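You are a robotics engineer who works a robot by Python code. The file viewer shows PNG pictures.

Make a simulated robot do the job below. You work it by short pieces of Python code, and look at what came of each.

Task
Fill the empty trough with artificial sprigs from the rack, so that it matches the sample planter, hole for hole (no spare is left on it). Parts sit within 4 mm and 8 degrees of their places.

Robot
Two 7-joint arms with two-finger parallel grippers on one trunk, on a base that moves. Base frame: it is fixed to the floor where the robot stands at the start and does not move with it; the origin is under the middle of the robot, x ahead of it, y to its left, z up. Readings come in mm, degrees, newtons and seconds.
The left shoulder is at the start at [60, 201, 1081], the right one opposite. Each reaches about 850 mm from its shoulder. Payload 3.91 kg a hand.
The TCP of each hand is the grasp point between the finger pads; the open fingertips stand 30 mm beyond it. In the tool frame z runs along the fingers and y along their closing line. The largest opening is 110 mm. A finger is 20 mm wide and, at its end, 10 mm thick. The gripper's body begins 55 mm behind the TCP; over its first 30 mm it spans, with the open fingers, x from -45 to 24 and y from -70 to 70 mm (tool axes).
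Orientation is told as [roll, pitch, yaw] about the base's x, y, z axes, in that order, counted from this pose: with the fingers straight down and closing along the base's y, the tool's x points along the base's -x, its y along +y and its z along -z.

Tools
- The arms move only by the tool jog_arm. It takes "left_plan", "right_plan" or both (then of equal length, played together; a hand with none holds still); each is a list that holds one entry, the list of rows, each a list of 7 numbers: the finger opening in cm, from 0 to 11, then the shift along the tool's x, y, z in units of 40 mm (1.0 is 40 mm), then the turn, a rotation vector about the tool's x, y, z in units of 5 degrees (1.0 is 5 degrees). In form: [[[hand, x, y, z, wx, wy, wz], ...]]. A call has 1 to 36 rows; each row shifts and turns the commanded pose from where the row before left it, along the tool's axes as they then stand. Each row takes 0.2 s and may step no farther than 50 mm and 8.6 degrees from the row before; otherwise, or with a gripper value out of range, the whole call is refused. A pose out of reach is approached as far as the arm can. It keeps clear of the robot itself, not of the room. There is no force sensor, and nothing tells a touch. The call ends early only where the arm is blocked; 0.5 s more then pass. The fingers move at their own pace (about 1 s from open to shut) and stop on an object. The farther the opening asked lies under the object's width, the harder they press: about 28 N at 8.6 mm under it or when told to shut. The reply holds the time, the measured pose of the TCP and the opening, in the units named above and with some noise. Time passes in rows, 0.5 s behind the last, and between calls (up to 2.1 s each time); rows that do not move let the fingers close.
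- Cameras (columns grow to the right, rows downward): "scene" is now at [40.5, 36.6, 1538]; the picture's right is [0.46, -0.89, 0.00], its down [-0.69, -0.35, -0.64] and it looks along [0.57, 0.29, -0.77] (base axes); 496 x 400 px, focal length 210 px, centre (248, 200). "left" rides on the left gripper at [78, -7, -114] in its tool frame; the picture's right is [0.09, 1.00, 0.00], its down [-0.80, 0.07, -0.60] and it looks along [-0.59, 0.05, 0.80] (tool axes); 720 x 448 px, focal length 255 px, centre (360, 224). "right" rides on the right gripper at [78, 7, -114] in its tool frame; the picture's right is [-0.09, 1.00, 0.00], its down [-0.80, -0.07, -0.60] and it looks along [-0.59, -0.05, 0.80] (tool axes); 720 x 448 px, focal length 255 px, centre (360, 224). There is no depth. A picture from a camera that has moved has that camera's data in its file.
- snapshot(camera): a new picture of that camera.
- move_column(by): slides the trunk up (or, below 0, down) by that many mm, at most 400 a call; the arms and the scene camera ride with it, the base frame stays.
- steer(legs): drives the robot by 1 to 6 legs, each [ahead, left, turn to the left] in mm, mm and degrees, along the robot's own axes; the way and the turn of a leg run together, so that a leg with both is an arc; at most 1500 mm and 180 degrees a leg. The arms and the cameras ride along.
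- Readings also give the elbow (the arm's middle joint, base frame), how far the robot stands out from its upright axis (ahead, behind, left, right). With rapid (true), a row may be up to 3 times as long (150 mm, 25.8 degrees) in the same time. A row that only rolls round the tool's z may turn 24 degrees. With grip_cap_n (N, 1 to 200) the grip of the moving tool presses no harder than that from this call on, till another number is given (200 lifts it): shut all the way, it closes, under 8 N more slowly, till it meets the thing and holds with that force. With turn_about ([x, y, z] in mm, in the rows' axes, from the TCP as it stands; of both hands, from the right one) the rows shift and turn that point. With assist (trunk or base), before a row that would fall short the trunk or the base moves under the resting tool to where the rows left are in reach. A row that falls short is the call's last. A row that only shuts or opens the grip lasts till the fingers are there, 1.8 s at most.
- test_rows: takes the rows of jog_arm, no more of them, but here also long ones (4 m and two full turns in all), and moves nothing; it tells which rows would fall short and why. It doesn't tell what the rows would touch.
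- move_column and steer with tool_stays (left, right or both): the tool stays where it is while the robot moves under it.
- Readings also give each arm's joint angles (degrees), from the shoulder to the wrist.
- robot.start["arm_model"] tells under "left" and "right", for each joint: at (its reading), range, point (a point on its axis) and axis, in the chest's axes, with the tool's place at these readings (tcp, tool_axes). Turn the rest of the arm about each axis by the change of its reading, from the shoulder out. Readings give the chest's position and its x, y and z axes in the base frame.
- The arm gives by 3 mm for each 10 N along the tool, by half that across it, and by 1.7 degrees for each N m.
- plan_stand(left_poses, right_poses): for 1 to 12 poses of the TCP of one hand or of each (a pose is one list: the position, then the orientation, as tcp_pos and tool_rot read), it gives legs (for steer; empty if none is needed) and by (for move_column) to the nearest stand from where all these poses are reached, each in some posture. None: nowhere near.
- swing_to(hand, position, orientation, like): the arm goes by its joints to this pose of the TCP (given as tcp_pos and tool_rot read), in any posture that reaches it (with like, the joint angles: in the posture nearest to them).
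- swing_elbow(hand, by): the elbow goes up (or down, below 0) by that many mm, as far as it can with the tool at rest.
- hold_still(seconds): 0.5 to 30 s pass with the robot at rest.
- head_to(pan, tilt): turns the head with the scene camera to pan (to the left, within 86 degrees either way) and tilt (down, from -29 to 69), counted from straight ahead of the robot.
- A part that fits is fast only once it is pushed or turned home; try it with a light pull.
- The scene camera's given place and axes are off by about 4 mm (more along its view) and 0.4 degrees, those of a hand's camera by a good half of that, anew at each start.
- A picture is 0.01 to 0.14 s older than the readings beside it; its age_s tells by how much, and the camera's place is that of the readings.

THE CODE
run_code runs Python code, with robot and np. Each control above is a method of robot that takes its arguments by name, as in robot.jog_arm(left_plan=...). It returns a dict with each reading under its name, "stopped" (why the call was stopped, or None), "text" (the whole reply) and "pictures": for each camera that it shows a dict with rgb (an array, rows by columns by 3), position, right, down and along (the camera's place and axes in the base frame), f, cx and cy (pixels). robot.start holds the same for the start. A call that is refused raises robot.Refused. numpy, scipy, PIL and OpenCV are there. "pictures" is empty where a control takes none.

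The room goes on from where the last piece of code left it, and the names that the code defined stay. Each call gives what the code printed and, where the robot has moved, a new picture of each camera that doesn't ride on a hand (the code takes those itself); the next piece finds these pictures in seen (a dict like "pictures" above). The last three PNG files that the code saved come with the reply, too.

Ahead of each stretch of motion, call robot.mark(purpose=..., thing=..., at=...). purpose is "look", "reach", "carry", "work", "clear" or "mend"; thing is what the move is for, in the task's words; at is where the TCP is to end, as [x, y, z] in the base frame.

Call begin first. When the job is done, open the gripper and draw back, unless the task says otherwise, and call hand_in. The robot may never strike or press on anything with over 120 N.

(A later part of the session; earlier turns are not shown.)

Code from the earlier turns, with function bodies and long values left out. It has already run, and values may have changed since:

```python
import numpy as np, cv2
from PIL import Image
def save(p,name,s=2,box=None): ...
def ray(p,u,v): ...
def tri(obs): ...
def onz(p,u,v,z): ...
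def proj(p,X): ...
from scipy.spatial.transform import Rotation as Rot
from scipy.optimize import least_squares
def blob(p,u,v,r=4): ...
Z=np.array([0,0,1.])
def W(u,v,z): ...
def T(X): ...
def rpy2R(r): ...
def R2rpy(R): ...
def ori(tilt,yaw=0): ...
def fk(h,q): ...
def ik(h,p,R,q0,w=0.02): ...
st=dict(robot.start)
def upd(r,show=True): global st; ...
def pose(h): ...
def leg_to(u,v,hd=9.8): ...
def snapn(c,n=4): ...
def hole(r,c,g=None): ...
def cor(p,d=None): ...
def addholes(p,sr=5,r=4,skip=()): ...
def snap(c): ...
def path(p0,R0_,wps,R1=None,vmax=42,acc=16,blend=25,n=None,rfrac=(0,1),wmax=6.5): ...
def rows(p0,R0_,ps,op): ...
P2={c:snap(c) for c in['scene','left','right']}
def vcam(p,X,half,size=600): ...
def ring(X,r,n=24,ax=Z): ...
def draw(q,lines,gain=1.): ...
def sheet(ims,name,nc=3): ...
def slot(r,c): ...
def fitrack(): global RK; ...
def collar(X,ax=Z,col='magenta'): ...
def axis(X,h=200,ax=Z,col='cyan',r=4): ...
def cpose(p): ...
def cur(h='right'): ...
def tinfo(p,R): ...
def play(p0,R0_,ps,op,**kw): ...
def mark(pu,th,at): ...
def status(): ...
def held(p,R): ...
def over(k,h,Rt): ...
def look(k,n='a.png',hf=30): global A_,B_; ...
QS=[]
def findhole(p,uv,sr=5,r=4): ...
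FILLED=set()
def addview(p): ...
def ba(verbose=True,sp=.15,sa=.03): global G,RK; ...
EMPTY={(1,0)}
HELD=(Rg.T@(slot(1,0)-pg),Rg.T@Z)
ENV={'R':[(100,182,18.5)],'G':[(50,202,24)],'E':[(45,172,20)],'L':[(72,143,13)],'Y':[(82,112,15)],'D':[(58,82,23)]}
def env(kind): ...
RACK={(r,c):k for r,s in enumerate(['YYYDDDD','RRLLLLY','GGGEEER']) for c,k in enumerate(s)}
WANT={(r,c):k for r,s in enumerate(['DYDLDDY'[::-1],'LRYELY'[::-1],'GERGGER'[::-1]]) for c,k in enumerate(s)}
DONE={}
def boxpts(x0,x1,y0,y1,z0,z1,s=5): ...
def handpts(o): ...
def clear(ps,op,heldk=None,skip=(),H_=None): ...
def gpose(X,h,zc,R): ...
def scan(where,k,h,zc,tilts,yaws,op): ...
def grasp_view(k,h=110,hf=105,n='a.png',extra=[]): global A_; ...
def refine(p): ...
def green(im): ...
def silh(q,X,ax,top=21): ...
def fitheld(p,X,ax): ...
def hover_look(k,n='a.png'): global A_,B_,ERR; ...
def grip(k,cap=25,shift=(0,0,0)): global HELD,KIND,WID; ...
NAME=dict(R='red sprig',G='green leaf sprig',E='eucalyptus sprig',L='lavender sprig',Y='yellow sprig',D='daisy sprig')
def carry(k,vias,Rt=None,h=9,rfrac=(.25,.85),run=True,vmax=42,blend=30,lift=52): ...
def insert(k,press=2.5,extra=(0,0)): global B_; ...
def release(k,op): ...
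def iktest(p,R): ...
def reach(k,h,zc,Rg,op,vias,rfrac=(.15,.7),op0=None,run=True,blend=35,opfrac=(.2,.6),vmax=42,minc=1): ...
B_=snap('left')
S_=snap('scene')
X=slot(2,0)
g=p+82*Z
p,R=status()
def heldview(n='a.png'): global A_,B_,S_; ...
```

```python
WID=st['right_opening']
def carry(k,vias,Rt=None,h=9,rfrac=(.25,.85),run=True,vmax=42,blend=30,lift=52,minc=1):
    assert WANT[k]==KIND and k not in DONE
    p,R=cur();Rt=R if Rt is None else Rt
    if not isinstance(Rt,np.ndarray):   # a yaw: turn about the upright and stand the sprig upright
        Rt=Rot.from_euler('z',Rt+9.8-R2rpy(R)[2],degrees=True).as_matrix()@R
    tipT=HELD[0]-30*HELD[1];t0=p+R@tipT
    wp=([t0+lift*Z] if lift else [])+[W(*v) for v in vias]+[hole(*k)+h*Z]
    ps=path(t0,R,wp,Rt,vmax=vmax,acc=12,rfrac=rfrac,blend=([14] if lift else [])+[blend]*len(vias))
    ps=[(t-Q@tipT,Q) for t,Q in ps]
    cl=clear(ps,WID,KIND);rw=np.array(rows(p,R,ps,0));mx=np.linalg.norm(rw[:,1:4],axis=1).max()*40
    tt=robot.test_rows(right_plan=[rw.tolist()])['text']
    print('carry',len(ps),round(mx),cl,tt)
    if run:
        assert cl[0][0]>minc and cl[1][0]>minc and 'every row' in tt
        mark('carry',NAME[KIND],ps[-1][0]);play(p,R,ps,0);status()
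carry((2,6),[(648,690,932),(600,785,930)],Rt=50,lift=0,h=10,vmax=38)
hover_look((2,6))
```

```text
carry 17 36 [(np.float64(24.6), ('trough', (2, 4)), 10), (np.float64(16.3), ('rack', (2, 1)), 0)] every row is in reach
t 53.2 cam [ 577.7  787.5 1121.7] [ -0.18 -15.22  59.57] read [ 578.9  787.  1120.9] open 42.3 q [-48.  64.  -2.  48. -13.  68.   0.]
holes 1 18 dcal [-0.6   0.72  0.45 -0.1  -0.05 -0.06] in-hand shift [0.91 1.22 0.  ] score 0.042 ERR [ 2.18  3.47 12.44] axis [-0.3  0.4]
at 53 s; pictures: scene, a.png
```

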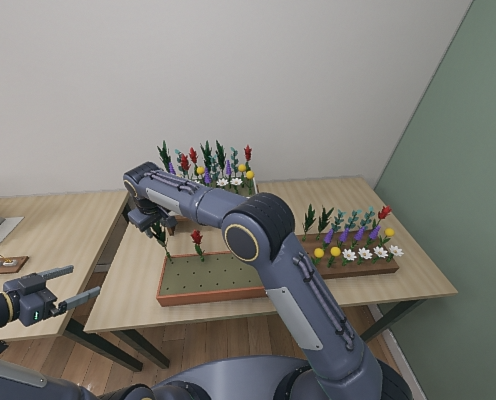

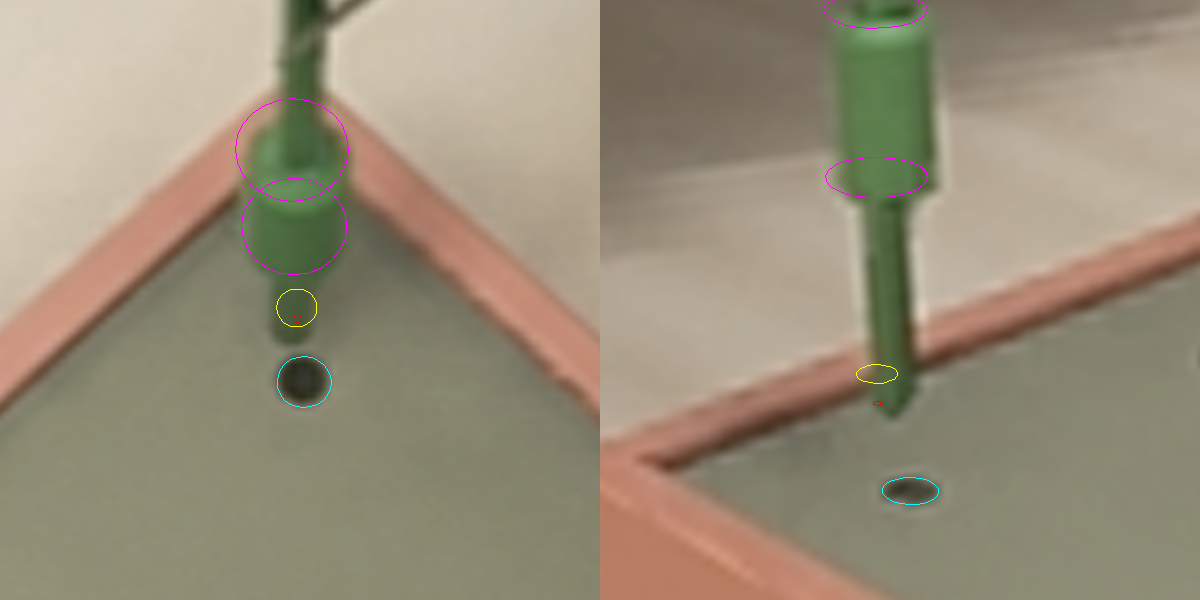

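```python
from scipy.optimize import minimize
def silh2(q,X,ax,stem=34):
    m=np.zeros(q['rgb'].shape[:2],np.uint8)
    for parts in ([ring(X,6,ax=ax),ring(X+18*ax,6,ax=ax),ring(X+21*ax,4,ax=ax)],[ring(X,2.5,ax=ax),ring(X-26.5*ax,2.5,ax=ax),ring(X-30*ax,.5,ax=ax)],[ring(X,2.2,ax=ax),ring(X+stem*ax,2.2,ax=ax)]):
        cv2.fillConvexPoly(m,cv2.convexHull(((proj(q,np.vstack(parts))-.5)*16).astype(np.int32)),255,cv2.LINE_AA,4)
    return m/255.
def fit2(views,X,ax,top=22,x0=None,zsd=1.5,asd=2.5):
    Q=[vcam(p,X-5*ax,36,216) for p in views];GM=[cv2.GaussianBlur(green(q['rgb']),(0,0),.8) for q in Q]
    def mk(x):
        a=ax+W(x[3],x[4],0)*np.pi/180;a=a/np.linalg.norm(a);return X+W(*x[:3]),a
    x=np.zeros(5) if x0 is None else np.array(x0,float)
    for sg,dl in((4,31),(2,15),(1.5,11)):
        Xc,ac=mk(x);Ws=[];Gs=[]
        for q,gm in zip(Q,GM):
            w=cv2.dilate((silh2(q,Xc,ac)>.3).astype(np.uint8),np.ones((dl,dl),np.uint8)).astype(float);w[:max(0,int(proj(q,Xc+top*ac)[1]))]=0
            Ws.append(w>0);Gs.append(cv2.GaussianBlur(gm,(0,0),sg))
        def f(x):
            Xc,ac=mk(x)
            return np.r_[np.concatenate([(cv2.GaussianBlur(silh2(q,Xc,ac),(0,0),np.hypot(sg,1.4))-g)[w] for q,g,w in zip(Q,Gs,Ws)])*.7,x[:2]/8,x[2]/zsd,x[3:]/asd]
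        def jac(x):
            return np.stack([(f(x+d)-f(x-d))/(2*d.max()) for d in np.diag([.3,.3,.4,1,1])],1)
        s=least_squares(f,x,jac=jac,max_nfev=8,loss='soft_l1',f_scale=.15);x=s.x
    return (*mk(x),x,np.sqrt((s.fun**2).mean()))
def hover_look(k,n='a.png',use='rl',x0=None,**kw):
    global A_,B_,ERR,AX
    A_=refine(snap('right'));B_=refine(snap('left'));p,R=cpose(A_);X,ax=held(p,R);H=hole(*k)
    if x0 is None: x0=np.r_[T(fitheld(A_,X,ax)[0]),0,0]
    X2,AX,x,sc=fit2([dict(r=A_,l=B_)[c] for c in use],X,ax,x0=x0,**kw)
    ERR=T(X2-30*AX-H)
    ln=collar(X2,AX)+[(ring(X2-26.5*AX,2.5,ax=AX),'yellow'),(ring(X2-30*AX,.5,ax=AX),'red'),(ring(H,3.5),'cyan')]
    c=(H+X+10*ax)/2
    sheet([draw(vcam(x_,c,36,600),ln,1.3) for x_ in(A_,B_)],n)
    print('holes',A_['nh'],B_['nh'],'in-hand',x,'score',round(sc,3),'ERR',ERR,'axis',np.degrees(T(AX)[:2]).round(1))
hover_look((2,6))
```

```text
holes 1 18 in-hand [0.27 0.52 0.3  1.05 0.22] score 0.193 ERR [ 0.99  2.65 12.72] axis [0.7 0.6]
at 53 s; pictures: a.png
```

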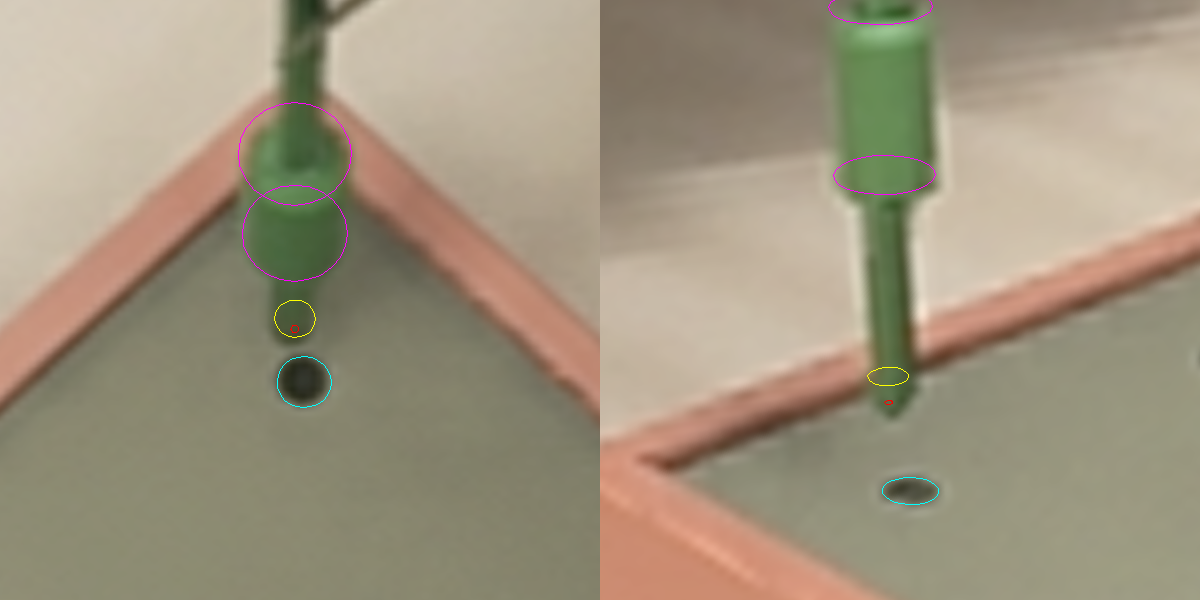

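```python
X,ax=held(*cpose(A_));H=hole(2,6);c=(H+X+10*ax)/2
qa,qb=[vcam(x_,c,36,600) for x_ in(A_,B_)]
t,e=tri([(qa,290,337),(qb,291,417)]);print('manual',T(t-H),e)
def fit2(views,X,ax,top=22,x0=None,zsd=1.5,asd=3):
    Q=[vcam(p,X-5*ax,36,288) for p in views];GM=[cv2.GaussianBlur(green(q['rgb']),(0,0),.8) for q in Q]
    def mk(x):
        a=ax+W(x[3],x[4],0)*np.pi/180;a=a/np.linalg.norm(a);return X+W(*x[:3]),a
    x=np.zeros(5) if x0 is None else np.array(x0,float)
    for sg,dl in((5,41),(5,31),(3,21),(3,21),(2,17),(2,17),(2,17),(2,17)):
        Xc,ac=mk(x);Ws=[];Gs=[]
        for q,gm in zip(Q,GM):
            w=cv2.dilate((silh2(q,Xc,ac)>.3).astype(np.uint8),np.ones((dl,dl),np.uint8)).astype(float);w[:max(0,int(proj(q,Xc+top*ac)[1]))]=0
            Ws.append(w>0);Gs.append(cv2.GaussianBlur(gm,(0,0),sg))
        def f(x):
            Xc,ac=mk(x)
            return np.r_[np.concatenate([(cv2.GaussianBlur(silh2(q,Xc,ac),(0,0),np.hypot(sg,1.4))-g)[w] for q,g,w in zip(Q,Gs,Ws)]),x[:2]/8,x[2]/zsd,x[3:]/asd]
        r=f(x);J=np.stack([(f(x+d)-f(x-d))/(2*d.max()) for d in np.diag([.4,.4,.6,1.5,1.5])],1)
        w=1/np.sqrt(1+(r/.4)**2);w[-5:]=1
        x=x-np.linalg.lstsq(J*w[:,None],r*w,rcond=None)[0]
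    global DBG
    Xc,ac=mk(x);DBG=[Image.fromarray((np.stack([g,silh2(q,Xc,ac),g*0],-1)*255).astype(np.uint8)) for q,g in zip(Q,GM)]
    return (*mk(x),x,np.sqrt((r**2).mean()))
hover_look((2,6));sheet(DBG,'b.png')
```

```text
manual [ 0.31  2.79 11.08] [0.1, 0.1]
holes 1 18 in-hand [0.35 0.65 0.25 0.84 0.35] score 0.27 ERR [ 1.21  2.71 12.66] axis [0.5 0.8]
at 53 s; pictures: a.png, b.png
```

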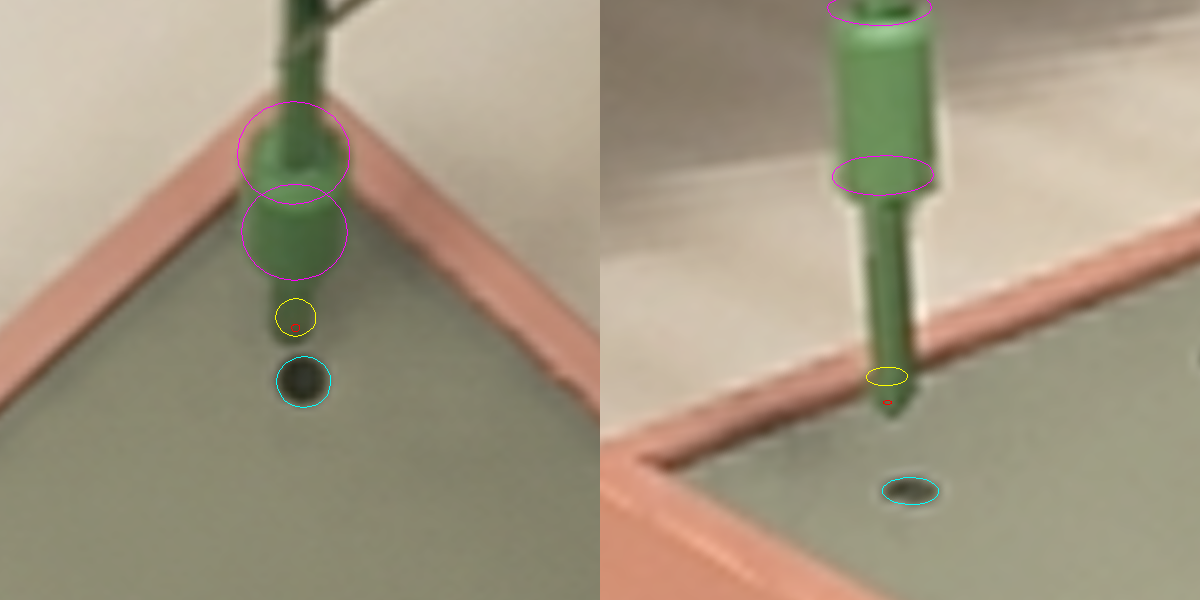

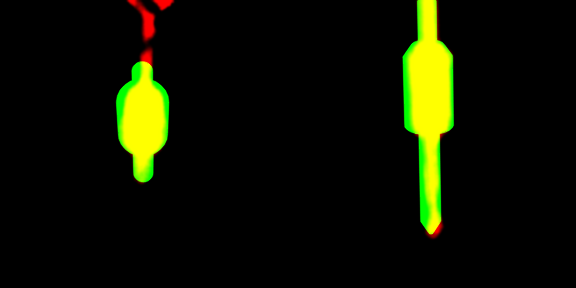

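```python
def green(im):
    im=im.astype(np.float32)+4;gi=(im[...,1]-im[...,0])/(im[...,1]+im[...,0])
    core=np.clip((gi-.045)/.09,0,1)
    s=im.shape[0]/288
    near=cv2.dilate((core>.5).astype(np.uint8),cv2.getStructuringElement(cv2.MORPH_ELLIPSE,(int(11*s)|1,)*2)).astype(np.float32)
    k=(1-near);bg=cv2.GaussianBlur(im[...,0]*k,(0,0),5*s)/(cv2.GaussianBlur(k,(0,0),5*s)+1e-6)
    dark=np.clip((bg-im[...,0])/np.maximum(bg-80,25),0,1)
    return np.maximum(core,dark*near).astype(float)
hover_look((2,6),n='c.png');sheet(DBG,'b.png')
ERR=np.array([.4,2.8,11.2])
sheet(insert((2,6)),'a.png')
```

```text
holes 1 18 in-hand [ 0.05  0.24 -1.    2.38 -0.54] score 0.114 ERR [ 0.13  2.75 11.42] axis [ 2.  -0.1]
short by [1.6 0.4 0.9] collar-hole [ 1.4  0.3 -0.9] open 42.3
at 55 s; pictures: scene, c.png, b.png, a.png
```

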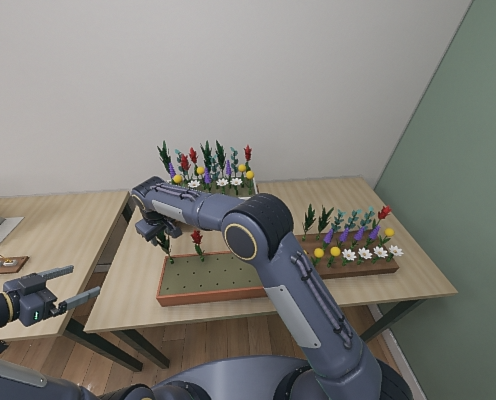

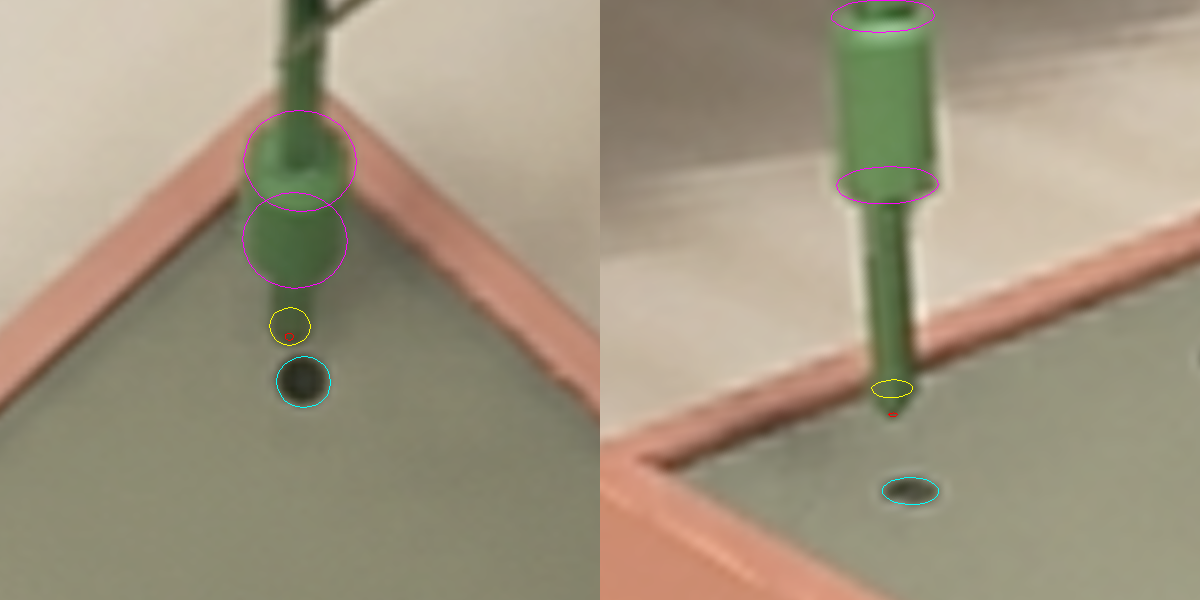

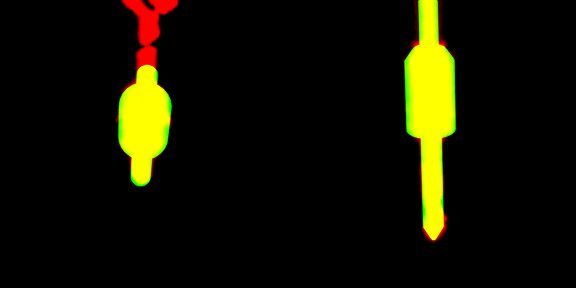

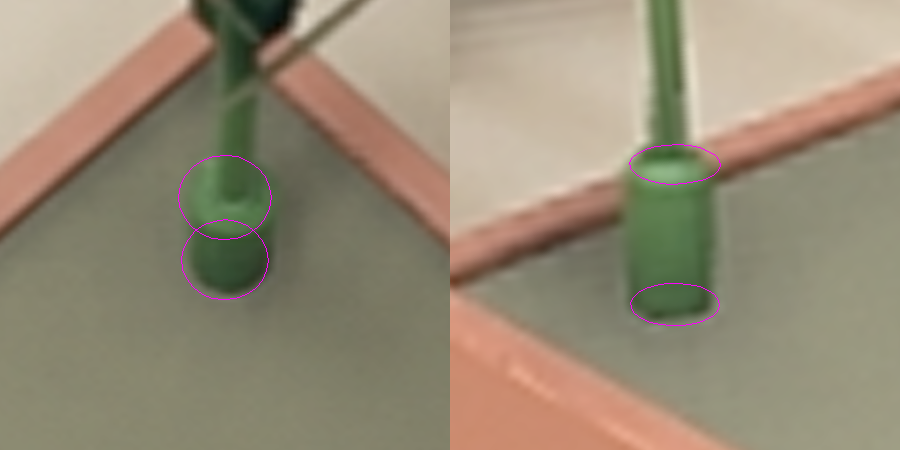

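```python
release((2,6),60)
up=lambda du,dv,dz:(lambda p,g:p+W(du,dv,dz))
ab=lambda du,dv,dz:(lambda p,g:g+W(du,dv,dz))
reach((2,1),160,10,ori(15,65),60,[up(-10,-14,85),ab(-5,-12,95)],op0=60,blend=30,vmax=48)
B_=snap('left');S_=snap('scene')
def overview(p,size=700):
    return draw(vcam(p,hole(1,3)+70*Z,230,size),[([hole(*k),hole(*k)+(ENV[v][0][1]-5)*Z],'cyan') for k,v in DONE.items()],1.2)
grasp_view((2,1),h=130,n='b.png',extra=[overview(S_)])
grip((2,1),cap=20)
```

```text
reach 18 [(np.float64(4.7), ('trough', (2, 6)), 2), (999,)] every row is in reach
t 60.9 cam [ 657.2  257.5 1053.4] [  0.05 -14.94  74.84] read [ 657.7  257.5 1054. ] open 60.1 q [ 10.  39.  -1.  72.  -5.  62. -75.]
off [0.3 0.  1.7]
gripped G 43.2 [ 41.97   4.92 166.34]
at 62 s; pictures: scene, b.png
```

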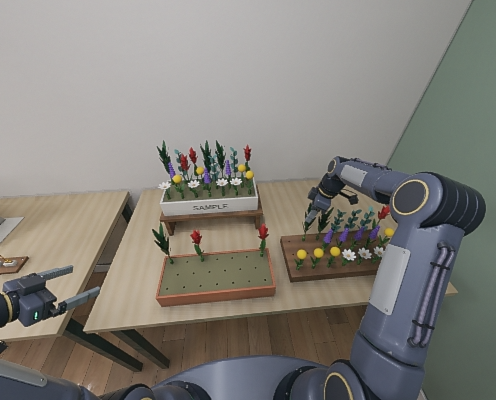

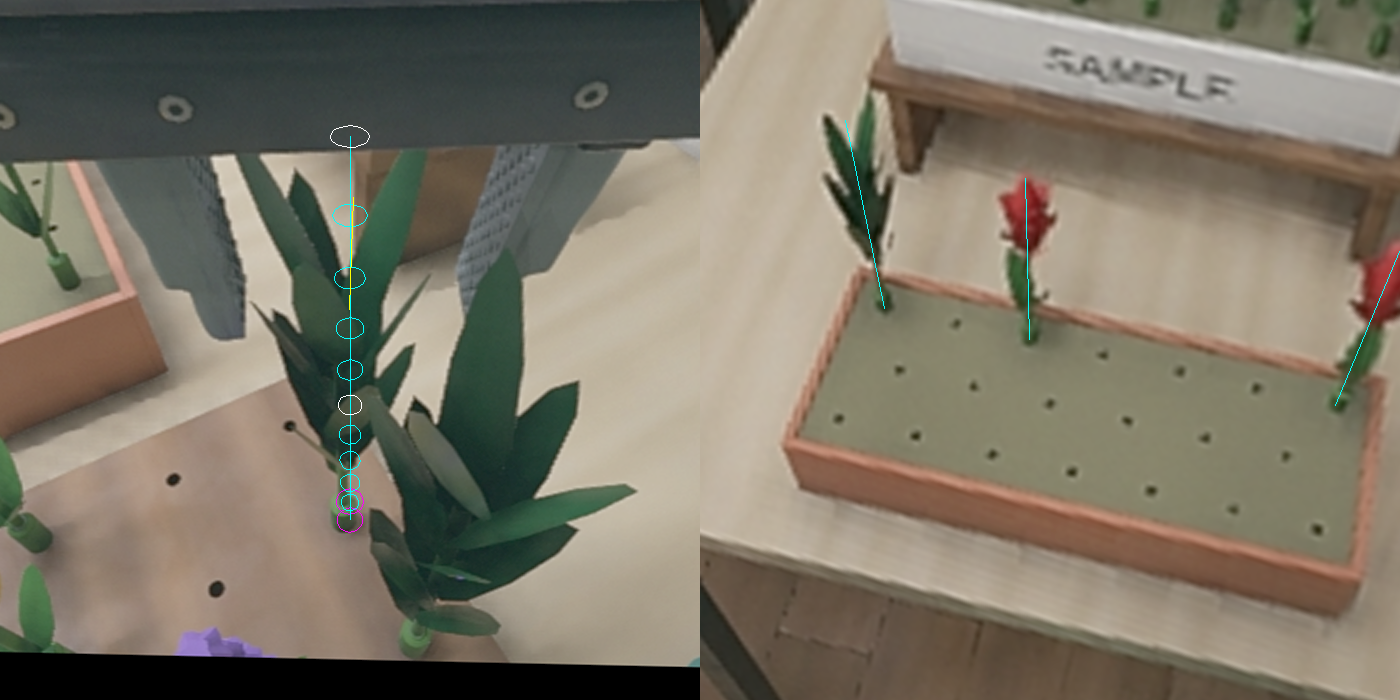

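```python
carry((2,3),[(652,340,934),(645,540,932),(600,610,930)],Rt=65,h=11,vmax=38)
hover_look((2,3))
```

```text
carry 15 37 [(np.float64(10.3), ('rack', (2, 2)), 0), (np.float64(12.2), ('rack', (2, 2)), 0)] every row is in reach
t 66.2 cam [ 582.5  618.1 1123.4] [  0.18 -14.87  74.84] read [ 582.1  618.7 1122.3] open 43.2 q [-33.  43.   0.  77. -10.  59. -28.]
holes 7 16 in-hand [ 0.26 -0.22  1.21  1.91 -0.76] score 0.125 ERR [-0.13  1.09 12.16] axis [ 1.9 -0.7]
at 66 s; pictures: scene, a.png
```

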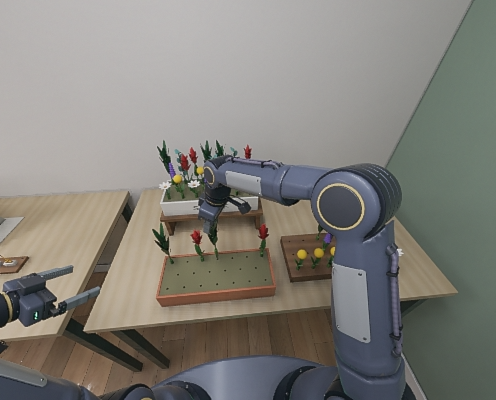

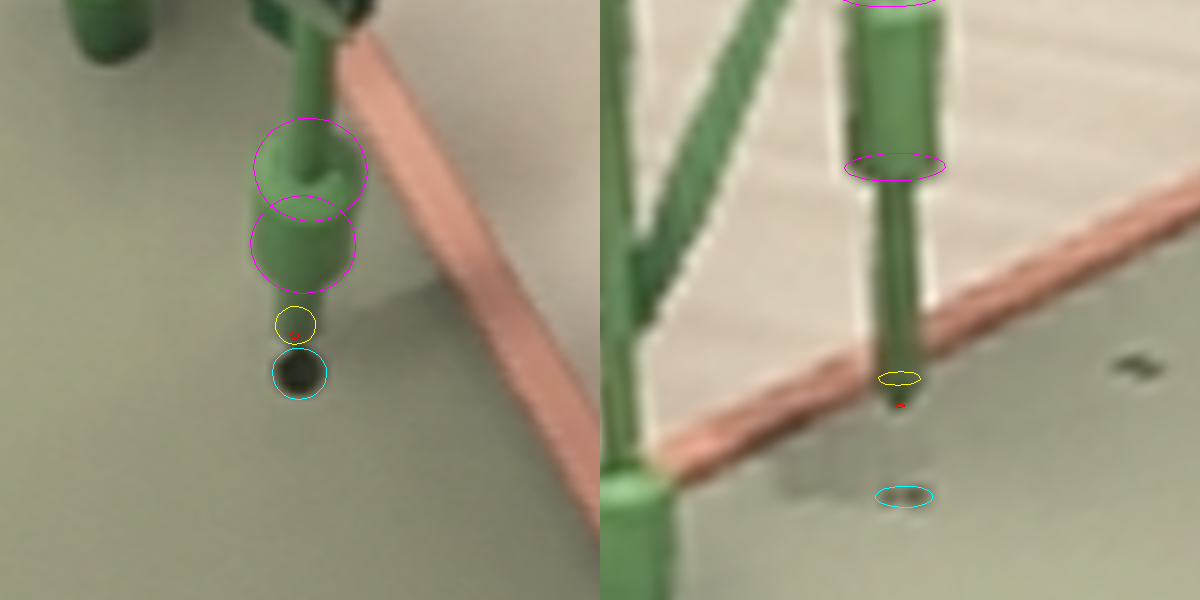

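```python
def insert(k,press=2.5,extra=(0,0)):
    global B_,SHORT
    p,R=cur();e=ERR+np.r_[extra,0];a=T(AX);d=-a[:2]/a[2]*24
    g=p+W(-e[0]+d[0],-e[1]+d[1],-e[2]-30-press)
    mark('carry',NAME[KIND]+' into its hole',g)
    play(p,R,path(p,R,[p+W(-e[0],-e[1],-e[2]*.5),p+W(-e[0],-e[1],-e[2]-3),g],vmax=10,acc=5,blend=1),0)
    a=refine(snap('right'));B_=refine(snap('left'));p2,R2=cpose(a);X,ax=held(p2,R2);SHORT=T(p2-g)
    print('short by',SHORT.round(1),'open',st['right_opening'])
    return [draw(vcam(x,hole(*k)+12*Z,30,450),collar(hole(*k)),1.3) for x in(a,B_)]
sheet(insert((2,3)),'a.png')
```

```text
short by [ 1.5 -0.7  2.3] open 43.2
at 68 s; pictures: scene, a.png
```

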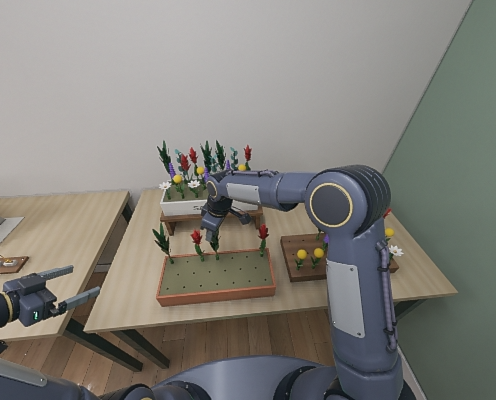

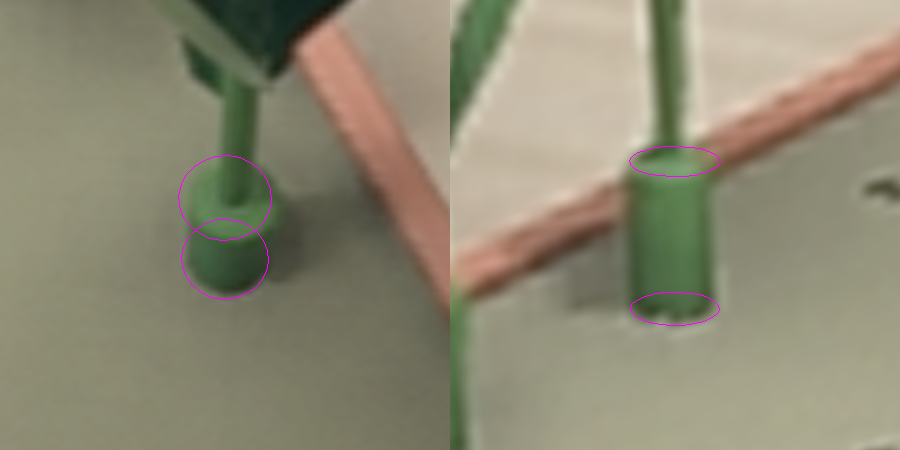

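```python
release((2,3),60)
reach((2,2),160,10,ori(15,60),60,[up(-5,-14,85),ab(-5,-12,95)],op0=60,blend=30,vmax=48)
B_=snap('left');S_=snap('scene')
grasp_view((2,2),h=130,n='b.png',extra=[overview(S_)])
grip((2,2),cap=20)
carry((2,2),[(654,280,934),(645,490,932),(600,550,930)],Rt=65,h=11,vmax=38)
hover_look((2,2))
```

```text
reach 16 [(np.float64(3.7), ('trough', (2, 3)), 2), (999,)] every row is in reach
t 73.7 cam [ 657.9  196.6 1053.7] [ -0.24 -14.68  69.73] read [ 657.3  196.9 1054.1] open 60.2 q [ 13.  39.  -5.  68.  -2.  64. -78.]
off [ 1.  -0.7  2. ]
gripped G 41.8 [ 41.07   6.27 167.57]
carry 15 37 [(np.float64(12.7), ('trough', (2, 3)), 14), (np.float64(8.1), ('trough', (2, 3)), 14)] every row is in reach
t 80.0 cam [ 585.   559.1 1124.6] [ -0.2  -14.8   74.94] read [ 583.5  558.6 1125.8] open 41.8 q [-29.  37.  -2.  83.  -8.  58. -35.]
holes 8 17 in-hand [-0.72 -0.89  2.51  1.44 -1.36] score 0.172 ERR [ 1.5  -0.72 14.21] axis [ 1.7 -1.4]
at 80 s; pictures: scene, b.png, a.png
```

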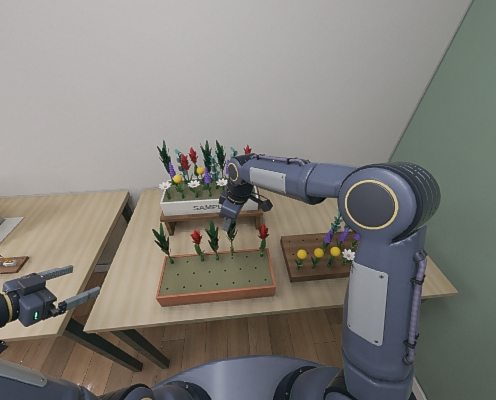

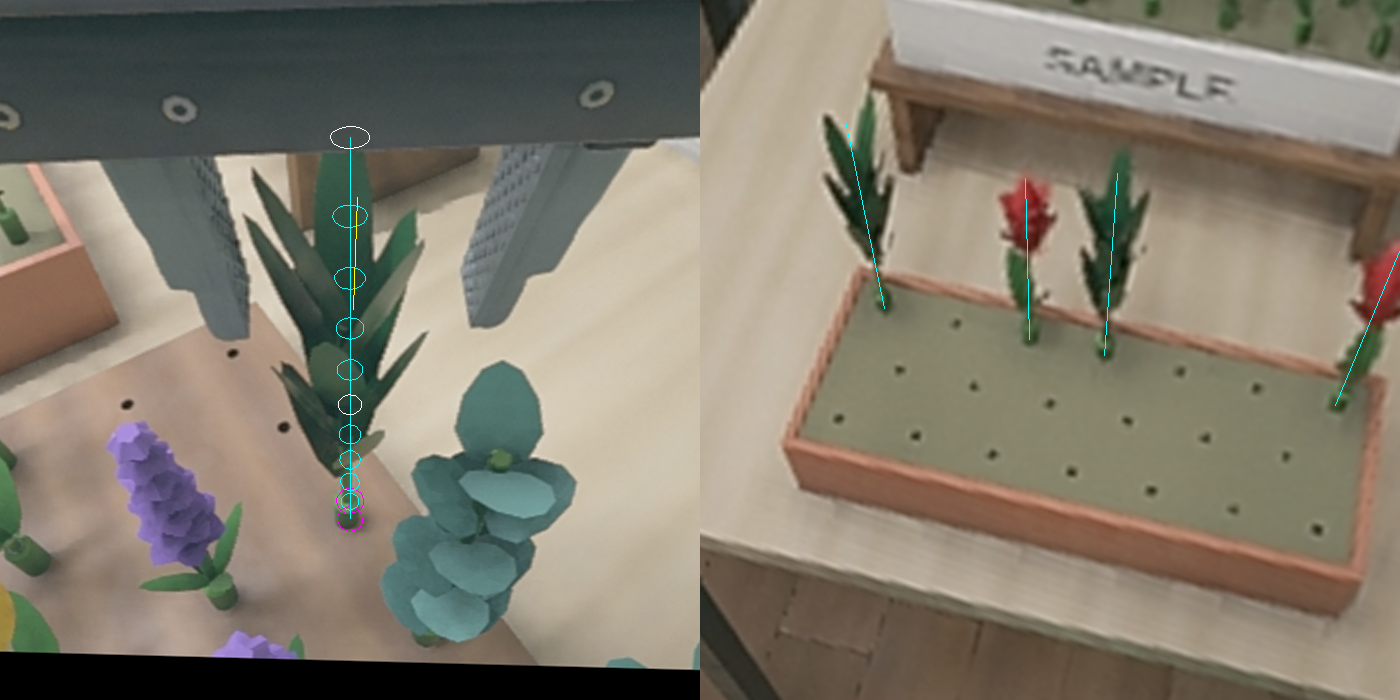

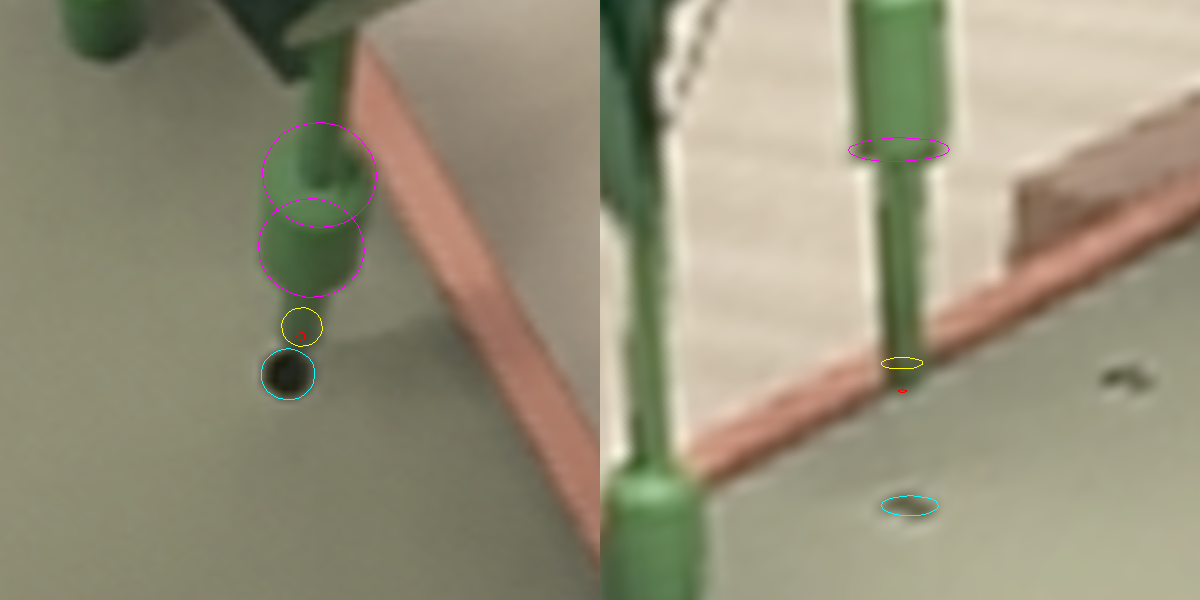

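```python
sheet(insert((2,2)),'a.png')
DONE[(2,2)]='G'
for k in [(2,5),(2,1),(1,2),(1,4)]:
    scan('trough',k,140,10,[15],[-60,-30,0,30,45,60,75,90],50)
del DONE[(2,2)]
X=slot(2,3)
sheet([draw(vcam(x,slot(2,c)+110*Z,80,500),axis(slot(2,c),180),1.5) for x,c in((P2['right'],3),(P2['right'],4),(P2['right'],5))],'b.png')
```

```text
short by [ 1.4 -0.   3.1] open 41.5
trough (2, 5) tilt 15 [(-60, -5.4), (-30, -17.7), (0, -15.9), (30, -9.6), (45, -0.1), (60, 8.1), (75, 12.9), (90, 13.6)]
trough (2, 1) tilt 15 [(-60, -5.4), (-30, -17.7), (0, -15.9), (30, -9.6), (45, -0.1), (60, 8.1), (75, 12.9), (90, 13.6)]
trough (1, 2) tilt 15 [(-60, -15.5), (-30, -4.7), (0, 10.1), (30, -4.6), (45, -10.2), (60, -15.5), (75, -17.3), (90, -17.7)]
trough (1, 4) tilt 15 [(-60, -5.4), (-30, 5.7), (0, 12.6), (30, 0.9), (45, -4.7), (60, -9.5), (75, -11.8), (90, -9.6)]
at 82 s; pictures: scene, a.png, b.png
```

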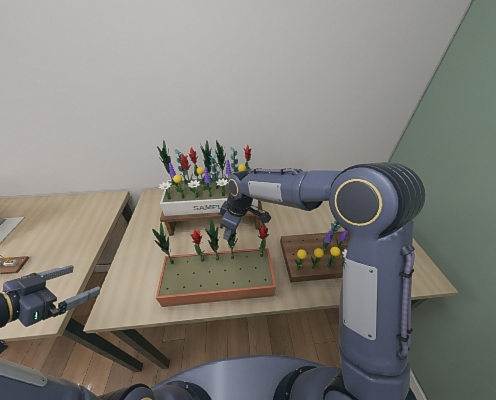

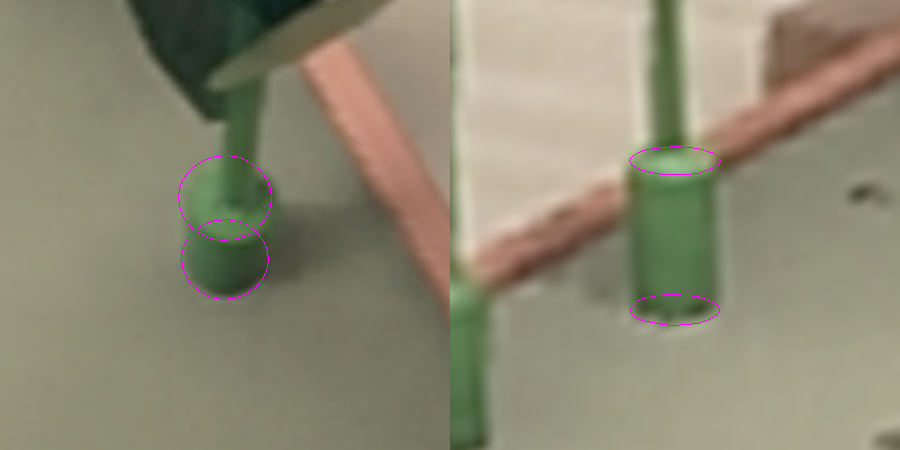

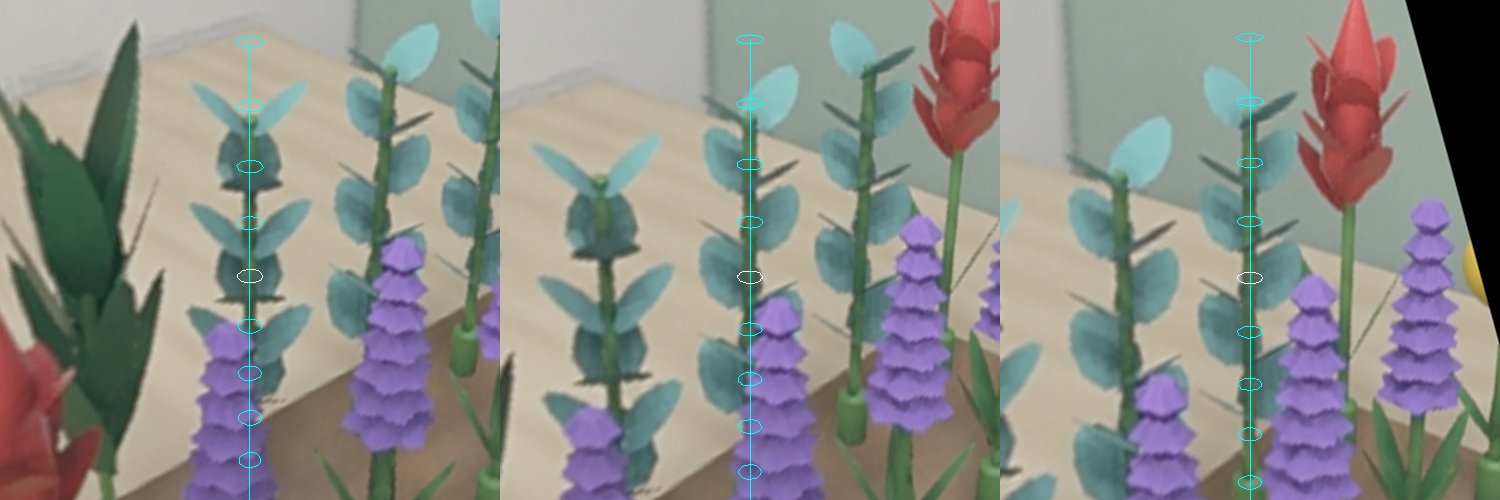

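```python
release((2,2),58)
reach((2,3),138,10,ori(15,60),50,[up(-5,-14,85),ab(-5,-14,100)],op0=58,blend=30,vmax=48)
B_=snap('left');S_=snap('scene')
grasp_view((2,3),h=110,n='b.png',extra=[overview(S_)])
grip((2,3),cap=20)
grasp_view((2,3),h=110,n='c.png')
```

```text
reach 16 [(np.float64(2.0), ('trough', (2, 2)), 2), (999,)] every row is in reach
t 87.1 cam [ 656.6  136.9 1029.1] [  0.28 -14.97  69.71] read [ 656.4  137.2 1028. ] open 50.4 q [ 19.  44.  -7.  61.   2.  66. -86.]
off [-0.6 -0.3 -0.6]
gripped E 35.3 [ 35.1    3.78 144.38]
at 89 s; pictures: scene, b.png, c.png
```

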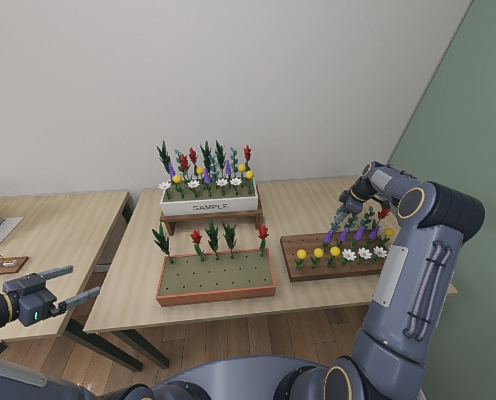

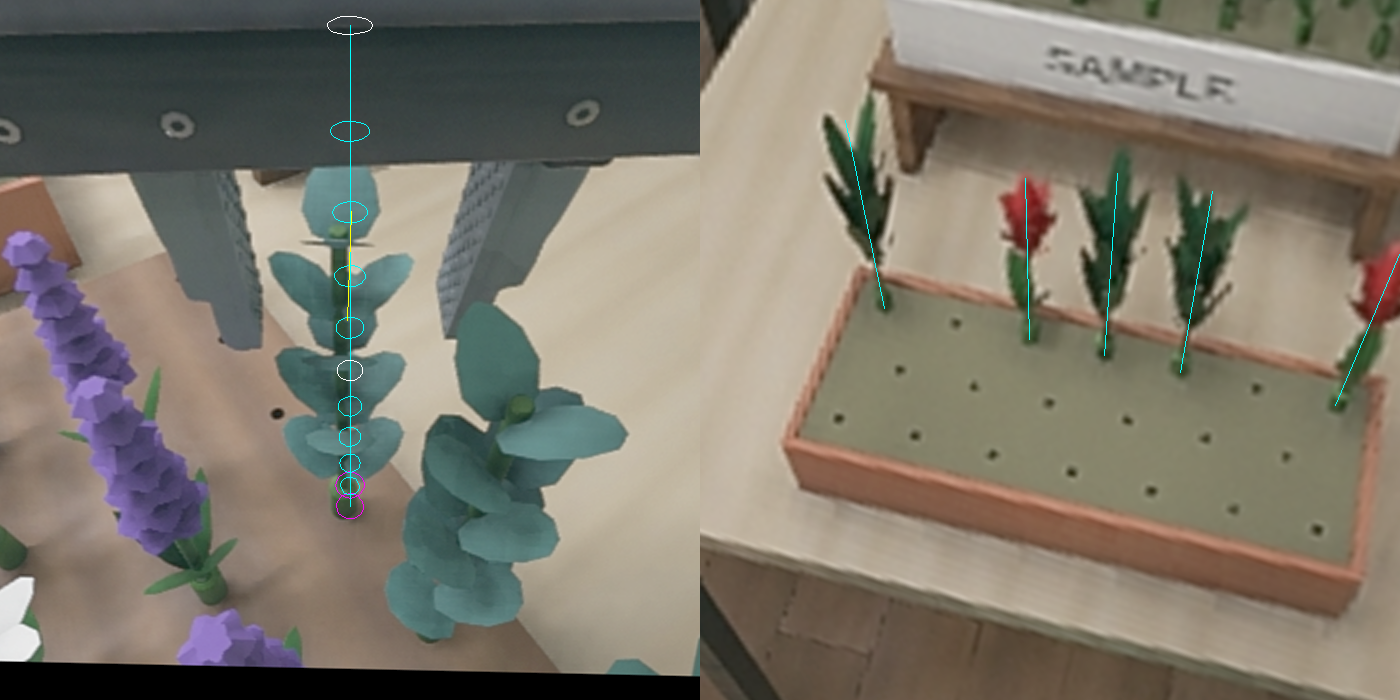

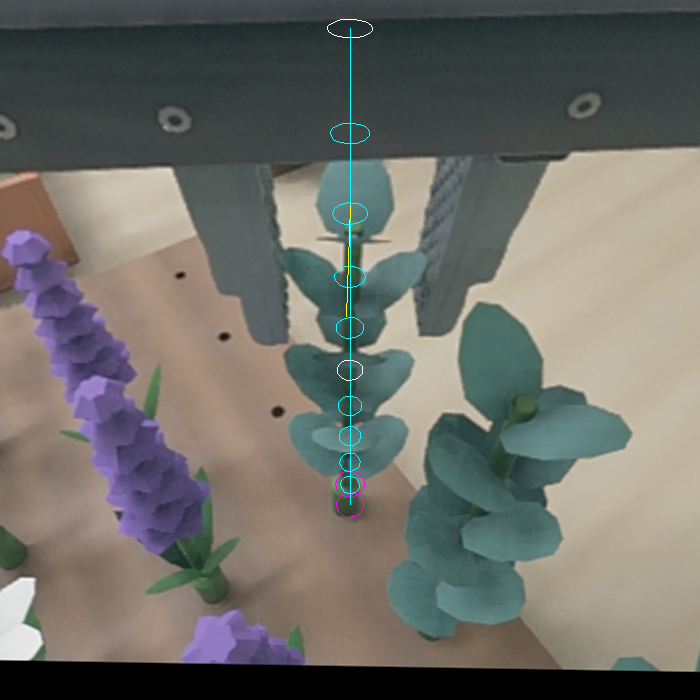

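```python
carry((2,5),[(656,220,934),(652,690,932),(622,730,930)],Rt=62,h=11,vmax=40,blend=25)
hover_look((2,5))
```

```text
carry 21 39 [(np.float64(9.6), ('trough', (2, 6)), 19), (np.float64(12.1), ('trough', (2, 6)), 20)] every row is in reach
t 94.3 cam [ 583.1  727.9 1099.8] [  0.13 -14.91  71.6 ] read [ 582.7  728.6 1098.3] open 35.3 q [-45.  57.  -7.  62.  -4.  60. -20.]
holes 2 16 in-hand [-0.19 -0.58  0.48  1.04 -0.65] score 0.101 ERR [ 3.33 -0.02 11.02] axis [ 1.  -0.7]
at 94 s; pictures: scene, a.png
```

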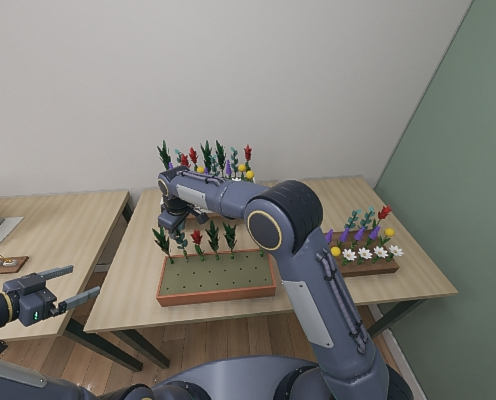

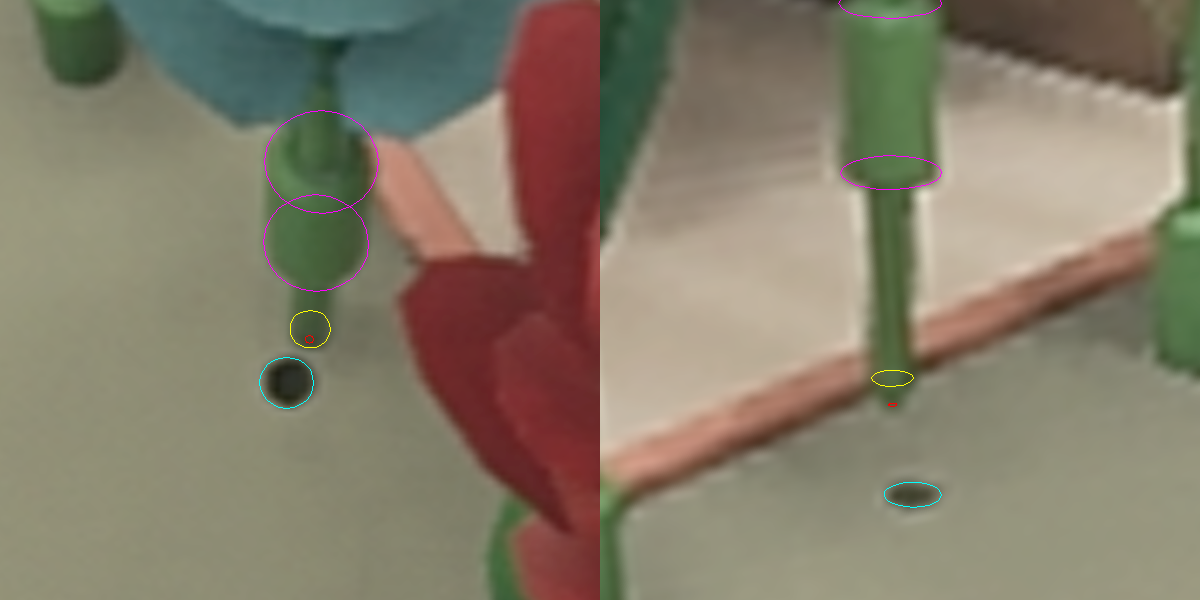

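```python
sheet(insert((2,5),extra=(.4,0)),'a.png')
```

```text
short by [0.9 0.7 1.7] open 35.3
at 96 s; pictures: scene, a.png
```

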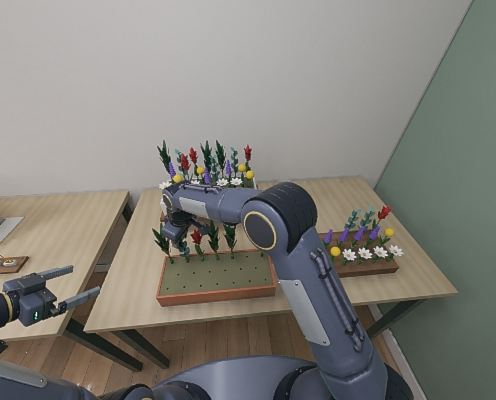

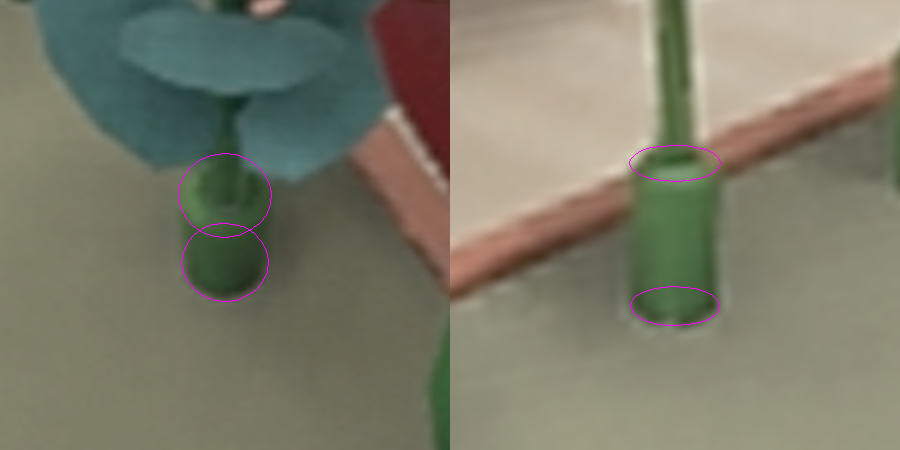

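```python
release((2,5),48)
reach((2,4),138,10,ori(15,60),50,[up(-3,-8,110),ab(-5,-10,125)],op0=48,blend=30,vmax=48)
B_=snap('left');S_=snap('scene')
grasp_view((2,4),h=110,n='b.png',extra=[overview(S_)])
def addnow(*ps):
    global FILLED,EMPTY
    FILLED=set(DONE);EMPTY={(r,c) for r in range(3) for c in range(7) if (r,c) not in RACK}
    with np.errstate(all='ignore'): print([addview(p) for p in ps])
addnow(A_,S_,B_);ba(sp=.6,sa=.1)
```

```text
reach 22 [(np.float64(1.9), ('trough', (2, 5)), 1), (999,)] every row is in reach
t 102.4 cam [ 657.1   78.7 1031.5] [  0.03 -14.77  69.86] read [ 658.2   79.6 1031.2] open 50.3 q [ 23.  48. -12.  50.   7.  73. -93.]
off [-0.4  1.6  1.7]
[[5, 1], [14, 3], [13, 2]]
G [481.24 451.28 910.12   0.2   56.07  49.04] [0.58 0.76 0.78 0.05 0.06 0.07]
RK [526.92 319.41 882.05   0.21  59.92  63.85] [0.7  0.78 0.82 0.1  0.13 0.27]
{'scene': array([-2.12, -0.26, -5.45, -0.22,  0.01,  0.01]), 'left': array([-0.82,  0.86,  1.53, -0.22,  0.08, -0.07]), 'right': array([ 2.08,  0.86, -1.19, -0.07,  0.07, -0.15])} [0.8  0.82 0.73 0.1  0.06 0.06]
rms 0.742951805066016 views [0.38 0.49 0.3  0.07 0.15 0.09]
at 102 s; pictures: scene, b.png
```

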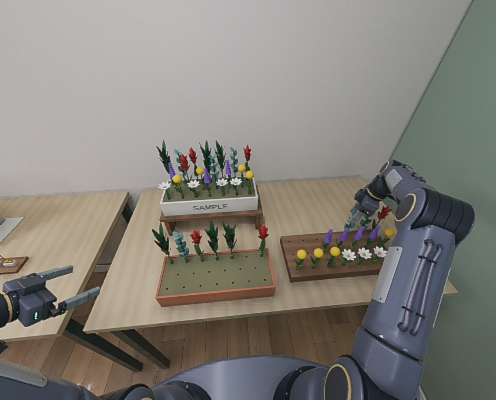

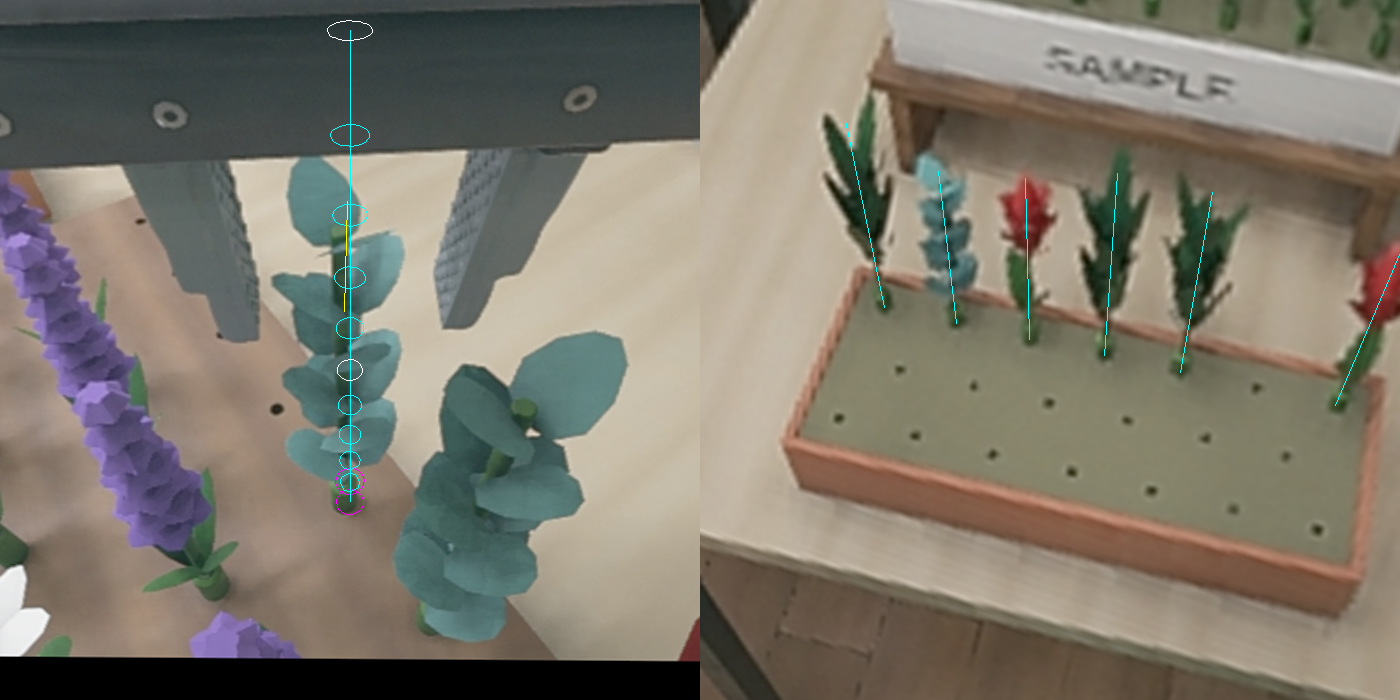

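```python
YOFF=.5
grip((2,4),cap=20,shift=(-1.6,.9,-1))
carry((2,1),[(655,160,934),(652,465,932),(622,506,930)],Rt=62,h=11,vmax=40,blend=25)
hover_look((2,1))
```

```text
gripped E 32.5 [ 37.19   1.43 143.2 ]
carry 17 39 [(np.float64(6.8), ('trough', (2, 2)), 15), (np.float64(12.1), ('trough', (2, 2)), 16)] every row is in reach
t 108.1 cam [ 578.7  507.1 1099.6] [  0.08 -14.89  71.89] read [ 578.6  506.5 1099.7] open 32.5 q [-29.  33. -11.  91.  -3.  52. -42.]
holes 10 14 in-hand [ 0.82 -0.06 -0.27  0.53  0.36] score 0.137 ERR [-0.62 -0.61 11.25] axis [0.5 0.3]
at 108 s; pictures: scene, a.png
```

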